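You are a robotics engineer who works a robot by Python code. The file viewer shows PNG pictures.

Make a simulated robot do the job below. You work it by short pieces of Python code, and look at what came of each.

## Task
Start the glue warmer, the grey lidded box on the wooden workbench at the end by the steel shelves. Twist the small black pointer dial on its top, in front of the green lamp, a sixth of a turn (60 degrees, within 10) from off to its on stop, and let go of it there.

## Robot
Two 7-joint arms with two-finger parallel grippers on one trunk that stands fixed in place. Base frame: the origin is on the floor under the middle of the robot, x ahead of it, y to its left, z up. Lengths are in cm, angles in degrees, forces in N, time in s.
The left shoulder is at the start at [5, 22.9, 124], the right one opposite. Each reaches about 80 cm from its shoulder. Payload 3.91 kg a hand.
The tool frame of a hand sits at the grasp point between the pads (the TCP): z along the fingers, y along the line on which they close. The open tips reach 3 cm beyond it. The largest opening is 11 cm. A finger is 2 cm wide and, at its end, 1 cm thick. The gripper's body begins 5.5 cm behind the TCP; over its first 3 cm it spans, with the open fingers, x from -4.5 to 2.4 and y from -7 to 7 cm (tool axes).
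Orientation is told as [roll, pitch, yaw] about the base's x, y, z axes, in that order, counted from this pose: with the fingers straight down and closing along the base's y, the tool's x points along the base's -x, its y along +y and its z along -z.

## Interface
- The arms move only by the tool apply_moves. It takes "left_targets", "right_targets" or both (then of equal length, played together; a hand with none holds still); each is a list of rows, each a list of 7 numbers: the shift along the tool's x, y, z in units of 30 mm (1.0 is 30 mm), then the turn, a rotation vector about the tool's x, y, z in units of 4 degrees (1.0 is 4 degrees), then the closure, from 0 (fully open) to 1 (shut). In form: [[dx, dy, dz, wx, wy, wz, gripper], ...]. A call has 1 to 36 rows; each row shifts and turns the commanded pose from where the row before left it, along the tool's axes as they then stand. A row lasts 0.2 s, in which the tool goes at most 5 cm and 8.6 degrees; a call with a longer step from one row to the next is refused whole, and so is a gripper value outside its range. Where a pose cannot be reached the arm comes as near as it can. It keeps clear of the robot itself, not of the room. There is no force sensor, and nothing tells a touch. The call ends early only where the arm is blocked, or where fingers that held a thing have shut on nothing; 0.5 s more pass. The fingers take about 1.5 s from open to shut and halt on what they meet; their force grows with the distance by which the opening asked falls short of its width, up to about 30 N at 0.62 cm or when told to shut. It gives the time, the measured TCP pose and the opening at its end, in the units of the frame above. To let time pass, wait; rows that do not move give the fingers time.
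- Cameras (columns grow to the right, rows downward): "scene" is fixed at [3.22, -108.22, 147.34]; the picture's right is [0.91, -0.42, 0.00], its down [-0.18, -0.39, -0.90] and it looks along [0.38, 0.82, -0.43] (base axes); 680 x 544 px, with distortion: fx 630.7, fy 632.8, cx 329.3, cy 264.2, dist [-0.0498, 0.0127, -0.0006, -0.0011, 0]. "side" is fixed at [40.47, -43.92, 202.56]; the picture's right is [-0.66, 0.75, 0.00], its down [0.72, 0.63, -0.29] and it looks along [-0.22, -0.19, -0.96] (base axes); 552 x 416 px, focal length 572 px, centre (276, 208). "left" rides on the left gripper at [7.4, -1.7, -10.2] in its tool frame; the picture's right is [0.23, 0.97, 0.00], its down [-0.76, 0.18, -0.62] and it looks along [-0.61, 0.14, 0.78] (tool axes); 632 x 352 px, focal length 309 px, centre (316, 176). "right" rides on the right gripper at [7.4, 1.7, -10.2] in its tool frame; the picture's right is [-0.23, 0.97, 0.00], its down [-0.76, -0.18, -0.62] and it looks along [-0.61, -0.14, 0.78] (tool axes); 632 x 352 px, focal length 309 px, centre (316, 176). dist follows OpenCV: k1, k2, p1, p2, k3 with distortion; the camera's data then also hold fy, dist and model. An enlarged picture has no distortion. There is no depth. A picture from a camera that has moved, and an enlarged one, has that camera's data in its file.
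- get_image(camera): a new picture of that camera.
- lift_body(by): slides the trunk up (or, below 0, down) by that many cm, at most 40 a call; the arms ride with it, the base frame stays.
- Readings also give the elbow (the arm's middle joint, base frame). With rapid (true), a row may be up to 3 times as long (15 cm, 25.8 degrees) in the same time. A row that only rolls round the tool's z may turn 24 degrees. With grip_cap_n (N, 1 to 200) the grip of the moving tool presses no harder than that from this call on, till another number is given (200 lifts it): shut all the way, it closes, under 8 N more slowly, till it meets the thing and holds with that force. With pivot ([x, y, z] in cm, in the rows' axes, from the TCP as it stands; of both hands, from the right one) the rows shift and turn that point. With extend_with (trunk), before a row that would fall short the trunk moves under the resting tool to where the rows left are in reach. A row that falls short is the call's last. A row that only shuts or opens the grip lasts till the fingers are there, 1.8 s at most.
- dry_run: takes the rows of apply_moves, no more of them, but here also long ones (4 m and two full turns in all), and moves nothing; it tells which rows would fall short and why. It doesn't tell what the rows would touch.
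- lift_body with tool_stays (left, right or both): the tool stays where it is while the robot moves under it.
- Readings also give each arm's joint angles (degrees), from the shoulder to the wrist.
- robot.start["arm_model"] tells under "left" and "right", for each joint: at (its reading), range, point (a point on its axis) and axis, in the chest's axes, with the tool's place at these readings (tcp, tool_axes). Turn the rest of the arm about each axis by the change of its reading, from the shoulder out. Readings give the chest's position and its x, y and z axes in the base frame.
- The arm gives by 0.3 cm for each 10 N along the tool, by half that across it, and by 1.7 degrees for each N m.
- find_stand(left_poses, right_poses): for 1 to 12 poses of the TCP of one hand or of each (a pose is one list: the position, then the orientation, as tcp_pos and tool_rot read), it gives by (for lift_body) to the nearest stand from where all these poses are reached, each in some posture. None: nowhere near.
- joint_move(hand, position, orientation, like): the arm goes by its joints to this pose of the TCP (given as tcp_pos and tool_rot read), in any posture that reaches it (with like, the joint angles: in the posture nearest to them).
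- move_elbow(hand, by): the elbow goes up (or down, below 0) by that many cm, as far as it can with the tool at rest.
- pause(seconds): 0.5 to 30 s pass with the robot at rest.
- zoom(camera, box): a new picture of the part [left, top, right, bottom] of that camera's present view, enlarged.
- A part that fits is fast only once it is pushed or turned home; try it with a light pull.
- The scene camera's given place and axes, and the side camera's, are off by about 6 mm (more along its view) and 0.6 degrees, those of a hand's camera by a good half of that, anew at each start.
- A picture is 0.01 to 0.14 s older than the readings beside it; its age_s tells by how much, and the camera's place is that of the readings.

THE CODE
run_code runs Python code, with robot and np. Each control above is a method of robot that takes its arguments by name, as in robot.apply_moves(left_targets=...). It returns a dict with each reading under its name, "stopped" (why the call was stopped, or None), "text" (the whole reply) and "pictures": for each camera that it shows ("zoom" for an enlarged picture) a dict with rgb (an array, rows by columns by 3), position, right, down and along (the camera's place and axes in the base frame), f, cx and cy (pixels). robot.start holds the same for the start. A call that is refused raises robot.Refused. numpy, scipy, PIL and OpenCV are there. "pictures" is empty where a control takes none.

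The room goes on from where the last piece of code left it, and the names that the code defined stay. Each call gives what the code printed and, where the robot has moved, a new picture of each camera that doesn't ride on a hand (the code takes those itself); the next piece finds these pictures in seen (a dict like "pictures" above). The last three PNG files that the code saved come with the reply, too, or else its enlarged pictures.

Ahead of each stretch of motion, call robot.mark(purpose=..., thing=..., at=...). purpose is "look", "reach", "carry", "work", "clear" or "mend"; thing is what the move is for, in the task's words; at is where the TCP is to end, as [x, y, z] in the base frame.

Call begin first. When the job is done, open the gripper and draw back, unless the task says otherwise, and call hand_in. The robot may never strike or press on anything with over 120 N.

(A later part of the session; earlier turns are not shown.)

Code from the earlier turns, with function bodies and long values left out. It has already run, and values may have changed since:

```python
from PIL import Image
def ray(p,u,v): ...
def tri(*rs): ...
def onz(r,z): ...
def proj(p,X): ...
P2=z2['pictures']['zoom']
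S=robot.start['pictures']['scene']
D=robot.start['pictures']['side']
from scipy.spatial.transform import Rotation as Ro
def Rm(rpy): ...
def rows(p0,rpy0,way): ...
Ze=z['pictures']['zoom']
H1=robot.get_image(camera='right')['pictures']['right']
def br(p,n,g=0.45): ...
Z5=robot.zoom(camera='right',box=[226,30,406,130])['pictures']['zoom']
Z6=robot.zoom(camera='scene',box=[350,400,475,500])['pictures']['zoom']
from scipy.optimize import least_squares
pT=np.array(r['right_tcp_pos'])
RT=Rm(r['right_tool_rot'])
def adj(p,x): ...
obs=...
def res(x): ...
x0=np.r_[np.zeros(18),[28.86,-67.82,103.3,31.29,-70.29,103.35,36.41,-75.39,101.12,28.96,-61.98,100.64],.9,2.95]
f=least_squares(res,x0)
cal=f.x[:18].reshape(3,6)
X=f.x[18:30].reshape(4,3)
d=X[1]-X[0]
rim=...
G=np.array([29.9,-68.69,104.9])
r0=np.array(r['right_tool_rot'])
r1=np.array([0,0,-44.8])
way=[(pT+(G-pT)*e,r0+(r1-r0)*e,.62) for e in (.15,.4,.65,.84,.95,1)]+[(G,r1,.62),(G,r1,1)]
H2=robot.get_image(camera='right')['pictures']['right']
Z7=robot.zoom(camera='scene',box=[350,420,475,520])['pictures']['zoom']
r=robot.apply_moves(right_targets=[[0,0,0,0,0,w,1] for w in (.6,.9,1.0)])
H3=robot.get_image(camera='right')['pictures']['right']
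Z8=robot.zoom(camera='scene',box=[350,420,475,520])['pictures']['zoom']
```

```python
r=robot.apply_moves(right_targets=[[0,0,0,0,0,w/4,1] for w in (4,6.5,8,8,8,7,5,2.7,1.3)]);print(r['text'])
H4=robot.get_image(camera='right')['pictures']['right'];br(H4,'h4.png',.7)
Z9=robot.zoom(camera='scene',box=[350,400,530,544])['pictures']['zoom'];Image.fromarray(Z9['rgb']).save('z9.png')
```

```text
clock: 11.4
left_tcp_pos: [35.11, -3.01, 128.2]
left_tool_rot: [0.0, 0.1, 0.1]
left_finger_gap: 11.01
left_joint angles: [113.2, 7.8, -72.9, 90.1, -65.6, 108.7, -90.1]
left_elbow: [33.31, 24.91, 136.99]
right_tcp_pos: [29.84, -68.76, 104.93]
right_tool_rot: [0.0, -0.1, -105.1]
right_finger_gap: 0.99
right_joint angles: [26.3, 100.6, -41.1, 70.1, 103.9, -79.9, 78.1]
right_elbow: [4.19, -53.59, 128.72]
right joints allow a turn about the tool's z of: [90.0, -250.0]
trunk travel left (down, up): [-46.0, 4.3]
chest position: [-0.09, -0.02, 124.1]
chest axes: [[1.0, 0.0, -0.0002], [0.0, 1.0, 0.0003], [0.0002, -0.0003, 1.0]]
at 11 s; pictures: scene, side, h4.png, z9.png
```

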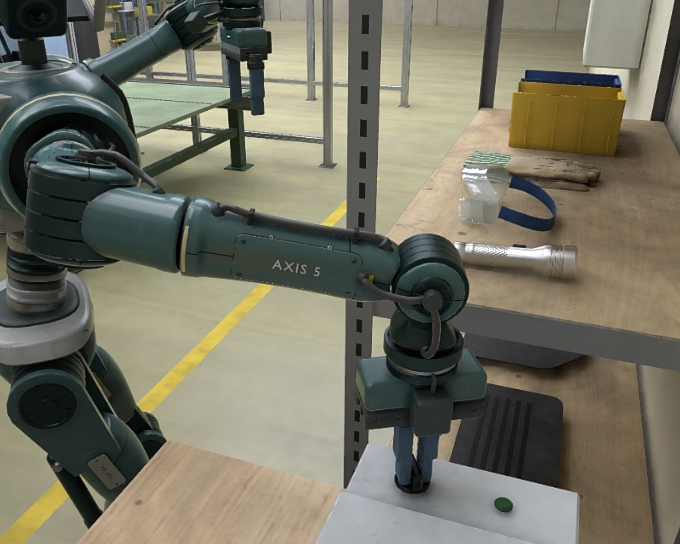

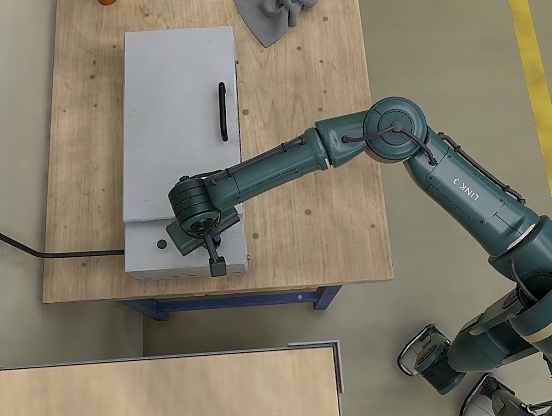

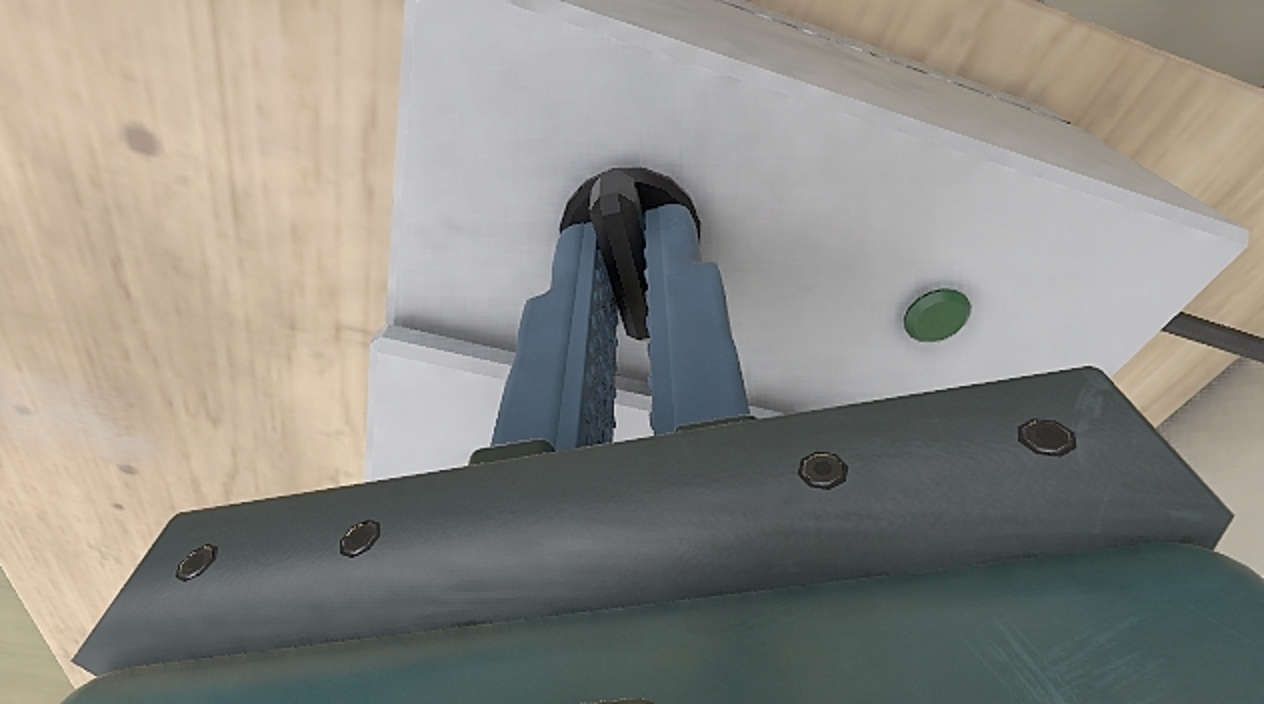

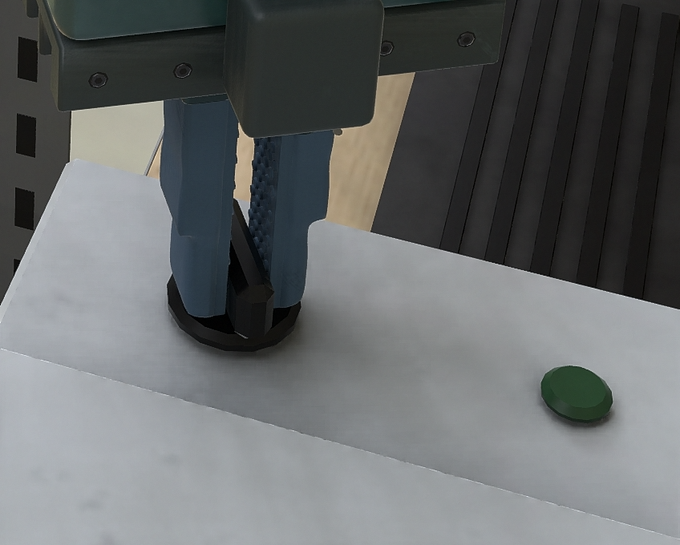

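```python
for n,p in (('start',S),('now',seen['scene'])): print(n,p['rgb'][501:507,500:508].mean((0,1)).round(1),p['rgb'][510:520,530:550].mean((0,1)).round(1))
for n,p in (('start',D),('now',seen['side'])): print(n,p['rgb'][242:246,160:164].mean((0,1)).round(1))
ims=[np.array(Image.fromarray((255*(h['rgb'][75:180,272:358]/255.)**.5).astype(np.uint8)).resize((86*6,105*6),Image.BICUBIC)) for h in (H2,H3,H4)]
Image.fromarray(np.hstack(ims)).save('cmp.png')
Z10=robot.zoom(camera='right',box=[226,76,406,176])['pictures']['zoom'];br(Z10,'z10.png')
```

```text
start [50.7 81.6 57.6] [185.3 190.4 195.1]
now [42.2 68.2 46.7] [173.8 178.1 182. ]
start [45.  69.9 48.6]
now [40.2 59.6 41.3]
at 11 s; pictures: cmp.png, z10.png
```

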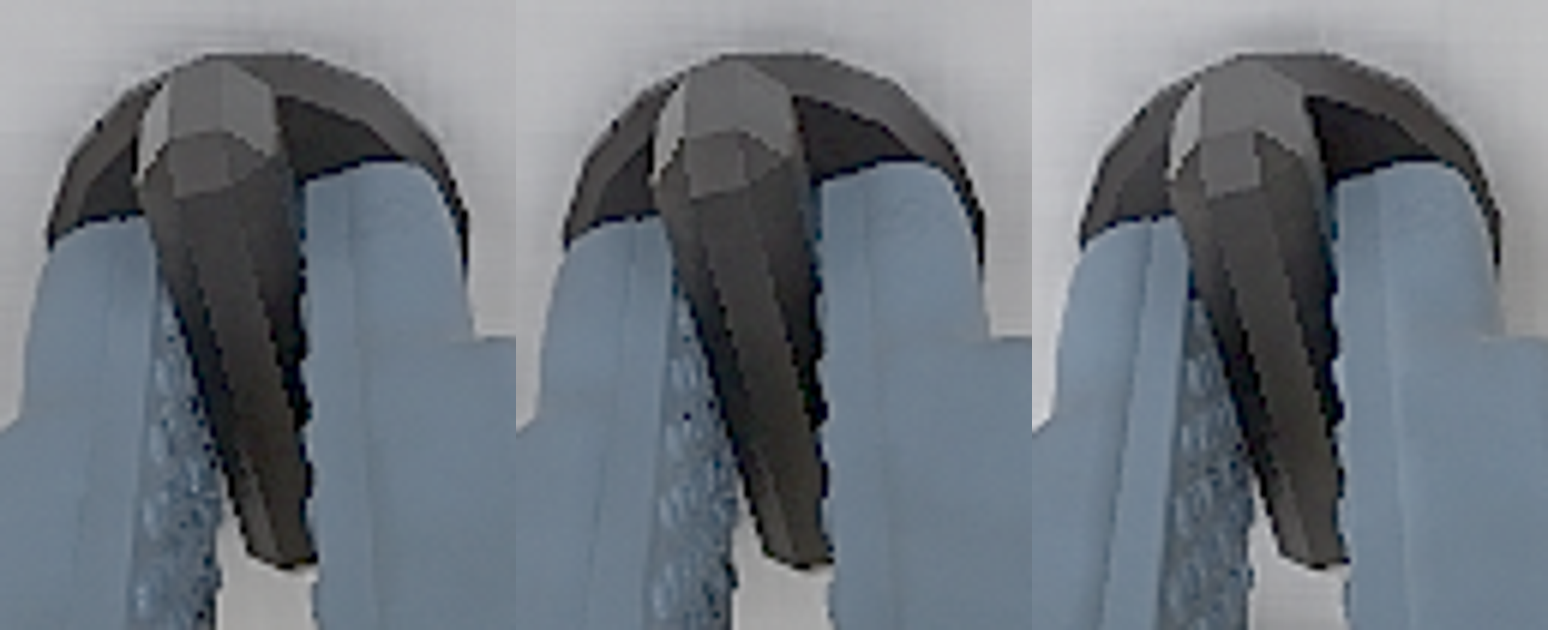

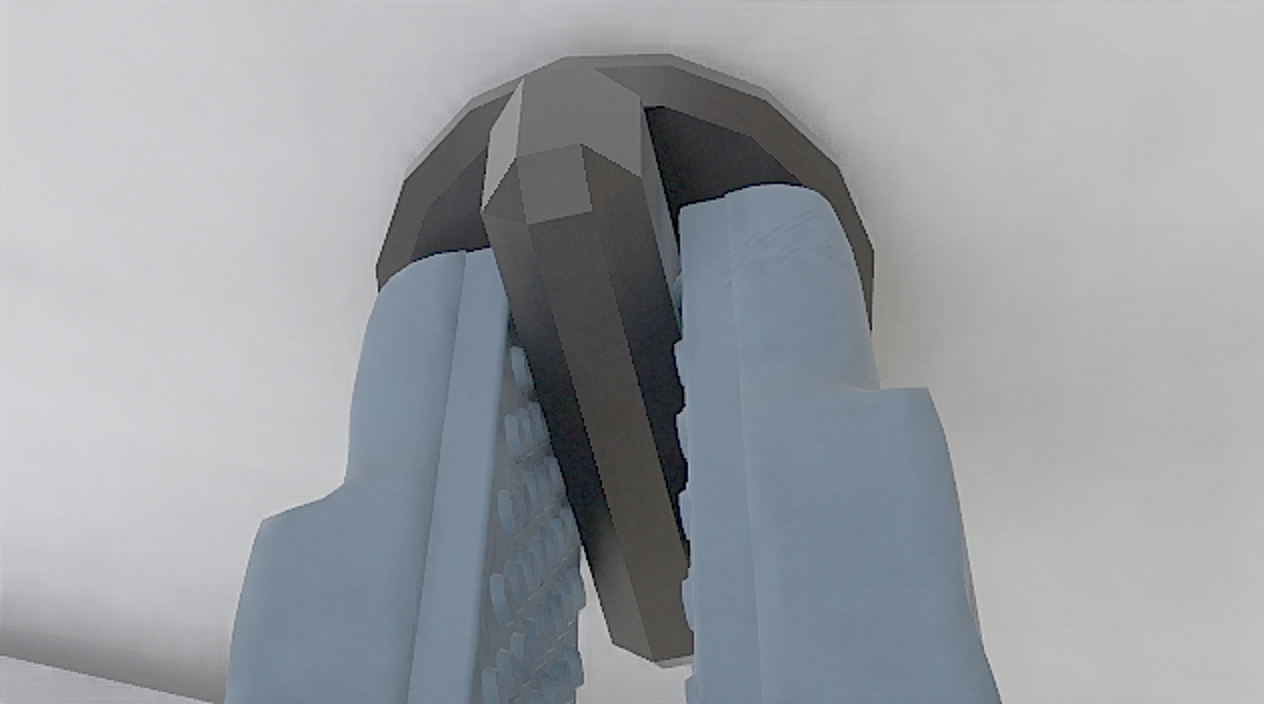

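```python
r=robot.apply_moves(right_targets=[[0,0,0,0,0,w/4,1] for w in (1.5,1.5)]);print(r['text'])
Z11=robot.zoom(camera='right',box=[226,76,406,176])['pictures']['zoom'];br(Z11,'z11.png')
Z12=robot.zoom(camera='scene',box=[350,400,530,544])['pictures']['zoom'];Image.fromarray(Z12['rgb']).save('z12.png')
```

```text
clock: 12.0
left_tcp_pos: [35.1, -3.03, 128.21]
left_tool_rot: [0.0, 0.1, 0.1]
left_finger_gap: 11.01
left_joint angles: [113.2, 7.8, -72.9, 90.1, -65.6, 108.7, -90.1]
left_elbow: [33.31, 24.91, 136.99]
right_tcp_pos: [29.84, -68.77, 104.94]
right_tool_rot: [0.1, -0.3, -107.0]
right_finger_gap: 1.06
right_joint angles: [26.2, 100.6, -41.0, 70.2, 103.8, -79.9, 80.1]
right_elbow: [4.19, -53.59, 128.72]
right joints allow a turn about the tool's z of: [90.0, -250.0]
trunk travel left (down, up): [-46.0, 4.3]
chest position: [-0.1, -0.04, 124.1]
chest axes: [[1.0, 0.0, -0.0001], [0.0, 1.0, 0.0005], [0.0001, -0.0005, 1.0]]
at 12 s; pictures: scene, side, z11.png, z12.png
```

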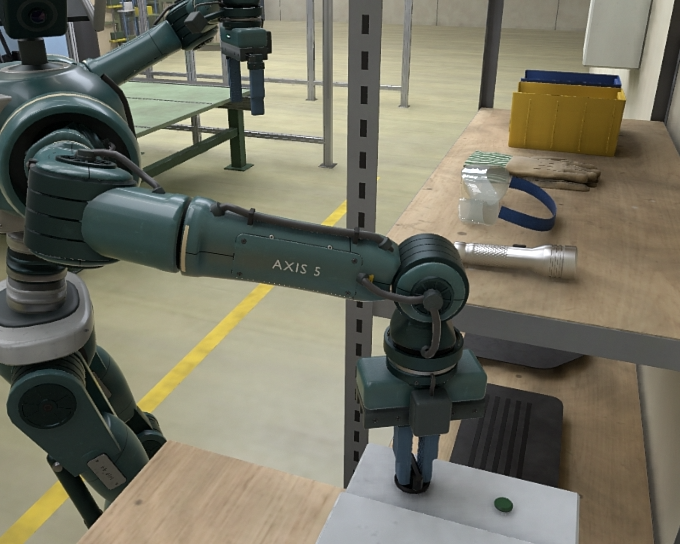

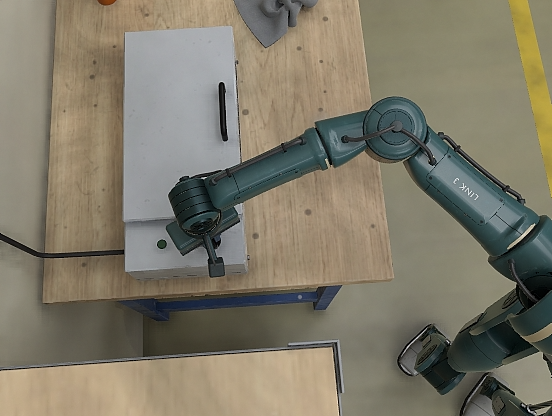

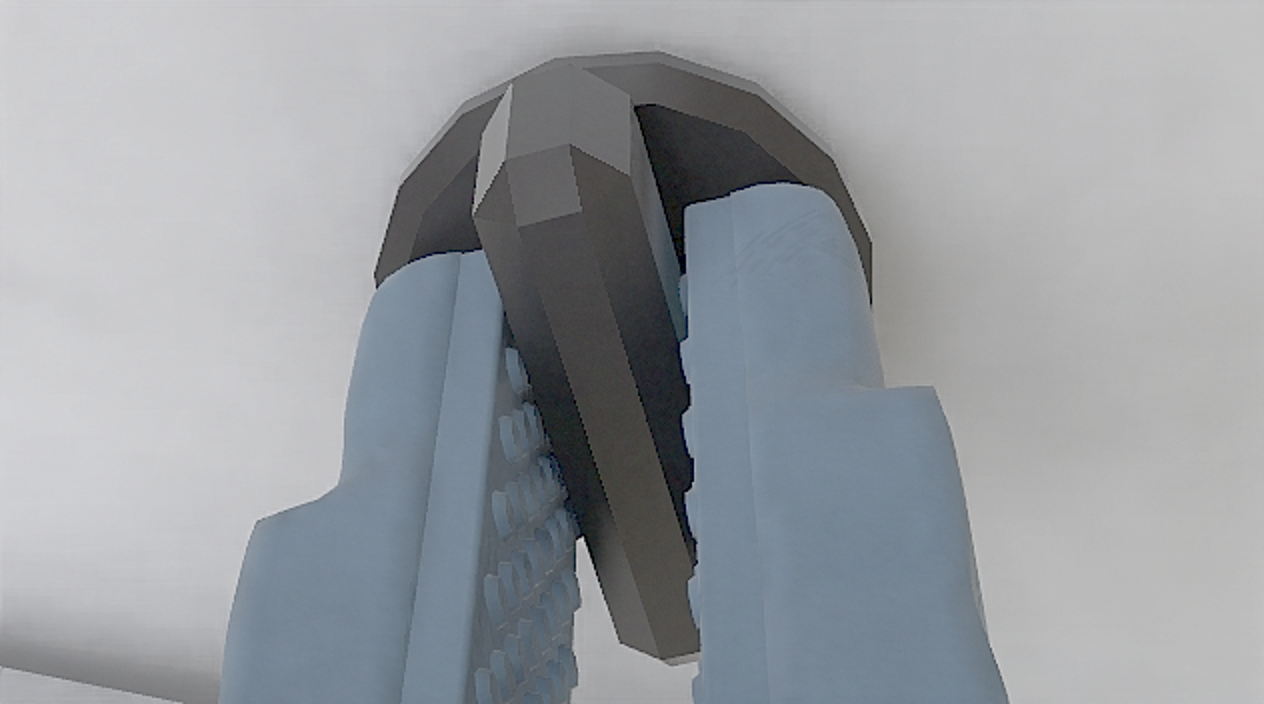

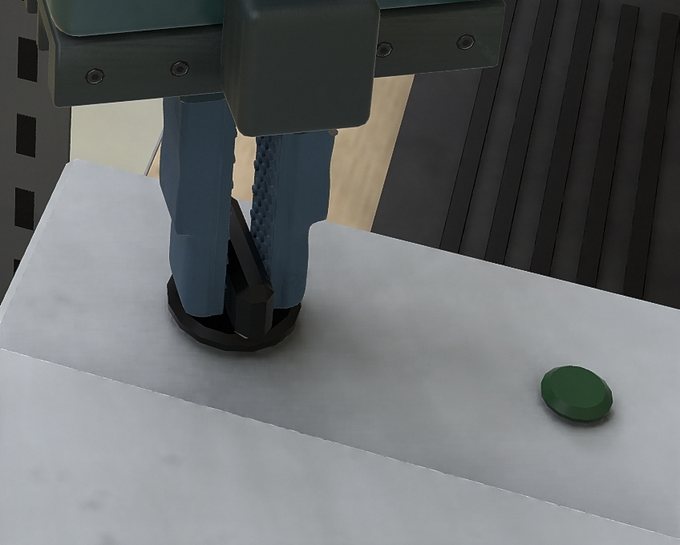

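```python
p=np.array(r['right_tcp_pos']);ro=r['right_tool_rot']
E=p+np.array([-3,2.5,15])
robot.mark(purpose='clear',thing='pointer dial of the glue warmer',at=E.round(1).tolist())
way=[(p,ro,.62)]+[(p+np.array(d),ro,g) for d,g in (([0,0,.8],.62),([0,0,2.6],.6),([-.3,.25,5.3],.48),([-1,.8,8.3],.36),([-1.8,1.5,11.1],.24),([-2.5,2.1,13.3],.12),([-2.9,2.4,14.6],0),([-3,2.5,15],0))]
r=robot.apply_moves(right_targets=rows(p,ro,way));print(r['text'])
H5=robot.get_image(camera='right')['pictures']['right'];Image.fromarray(H5['rgb']).save('h5.png')
c=proj(H5,[29.9,-68.7,102.5]);print(c)
Z13=robot.zoom(camera='scene',box=[350,420,475,520])['pictures']['zoom'];br(Z13,'z13.png')
Z14=robot.zoom(camera='right',box=[int(c[0]-70),max(0,int(c[1]-42)),int(c[0]+70),max(0,int(c[1]-42))+78])['pictures']['zoom'];br(Z14,'z14.png')
```

```text
clock: 15.2
left_tcp_pos: [35.08, -2.98, 128.21]
left_tool_rot: [0.0, 0.1, 0.1]
left_finger_gap: 11.01
left_joint angles: [113.2, 7.8, -72.8, 90.0, -65.6, 108.8, -90.1]
left_elbow: [33.31, 24.91, 136.99]
right_tcp_pos: [26.8, -66.25, 120.1]
right_tool_rot: [0.5, -0.1, -108.4]
right_finger_gap: 11.04
right_joint angles: [29.2, 114.2, -30.4, 75.2, 110.0, -95.9, 82.5]
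right_elbow: [0.56, -51.51, 135.27]
right joints allow a turn about the tool's z of: [110.0, -250.0]
trunk travel left (down, up): [-46.0, 4.3]
chest position: [-0.06, -0.01, 124.04]
chest axes: [[1.0, 0.0, 0.0], [0.0, 1.0, 0.0], [0.0, 0.0, 1.0]]
[357.64213246  47.47001044]
at 15 s; pictures: scene, side, h5.png, z13.png, z14.png
```

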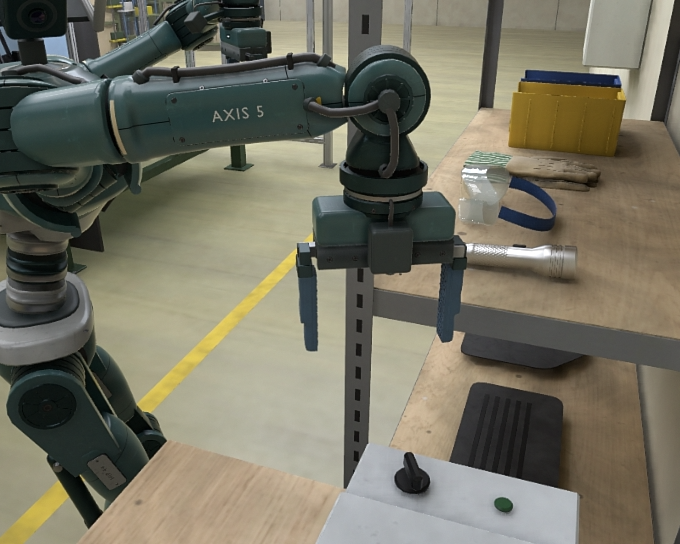

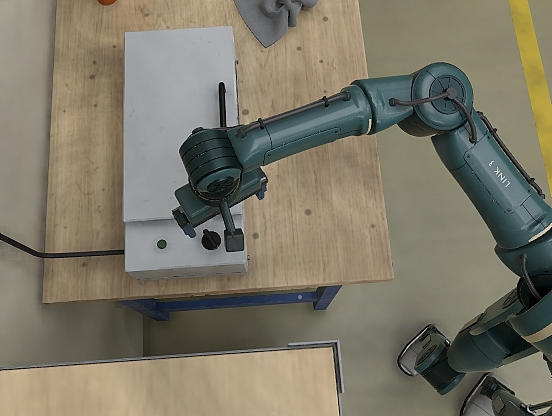

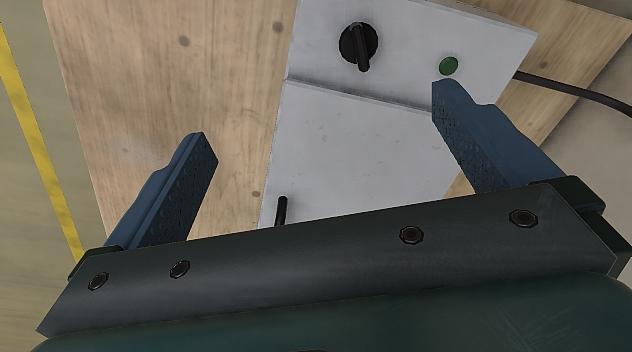

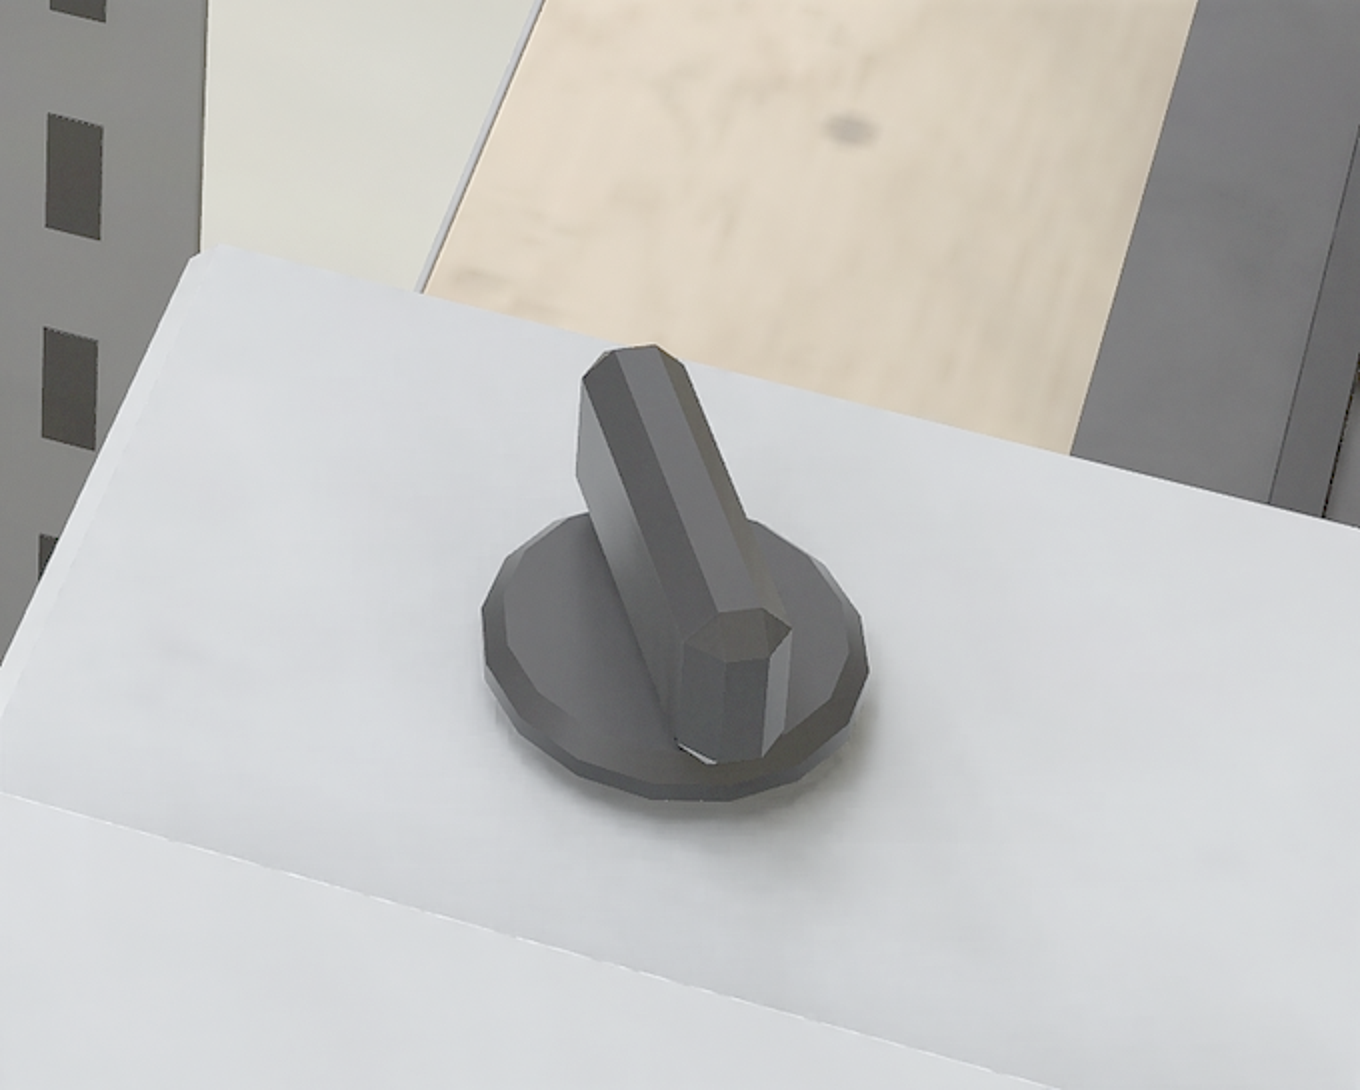

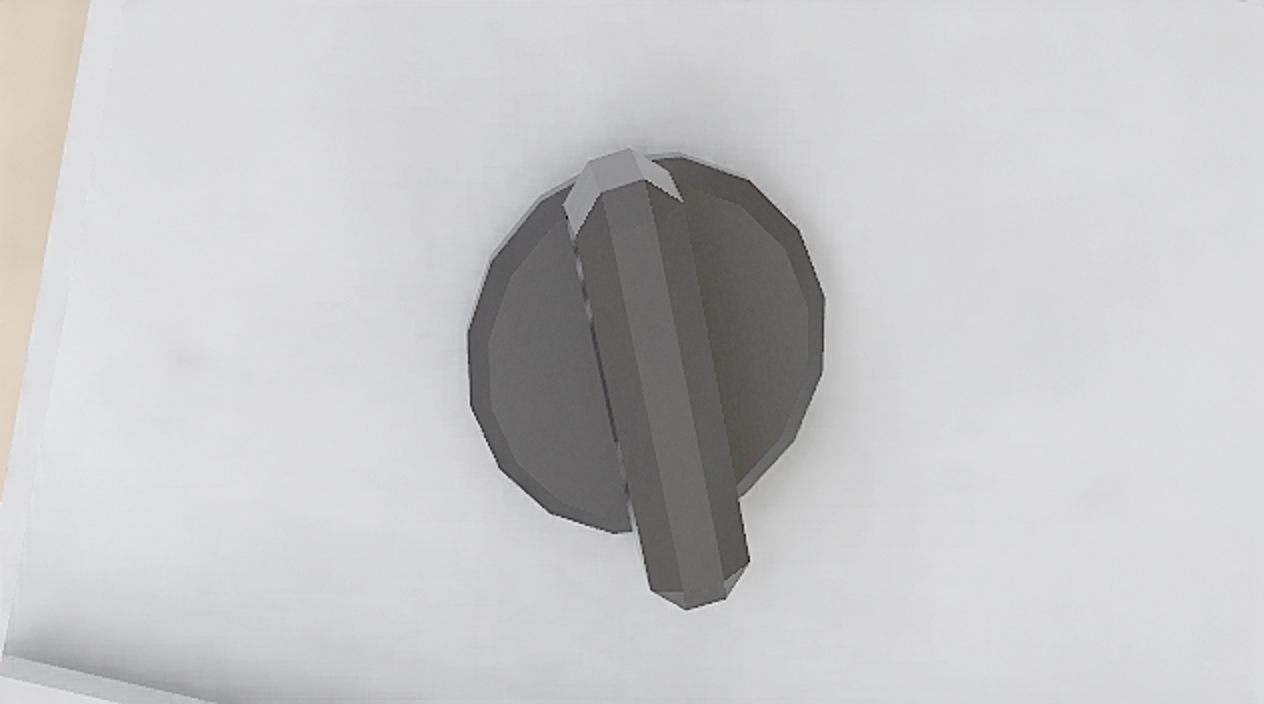

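```python
def ang(p,c,a,b):
    q=adj(p,cal[c]);d=onz(ray(q,b[0]/2,b[1]/2),103.35)-onz(ray(q,a[0]/2,a[1]/2),103.35);return np.degrees(np.arctan2(d[1],d[0]))
print('scene',ang(Z13,1,(634,347),(739,611))-ang(Z6,1,(507,646),(872,739)))
print('hand',ang(Z14,0,(631,230),(705,590))-ang(Z5,0,(587,153),(670,514)))
print(S['rgb'][501:507,500:508].mean((0,1)),seen['scene']['rgb'][501:507,500:508].mean((0,1)))
```

```text
scene -60.18118870600576
hand -59.12728595565055
[50.72916667 81.58333333 57.625     ] [46.52083333 76.9375     51.97916667]
at 15 s; pictures: none, as the robot has not moved
```

Request:
hand_in()

```text
Handed in.
```

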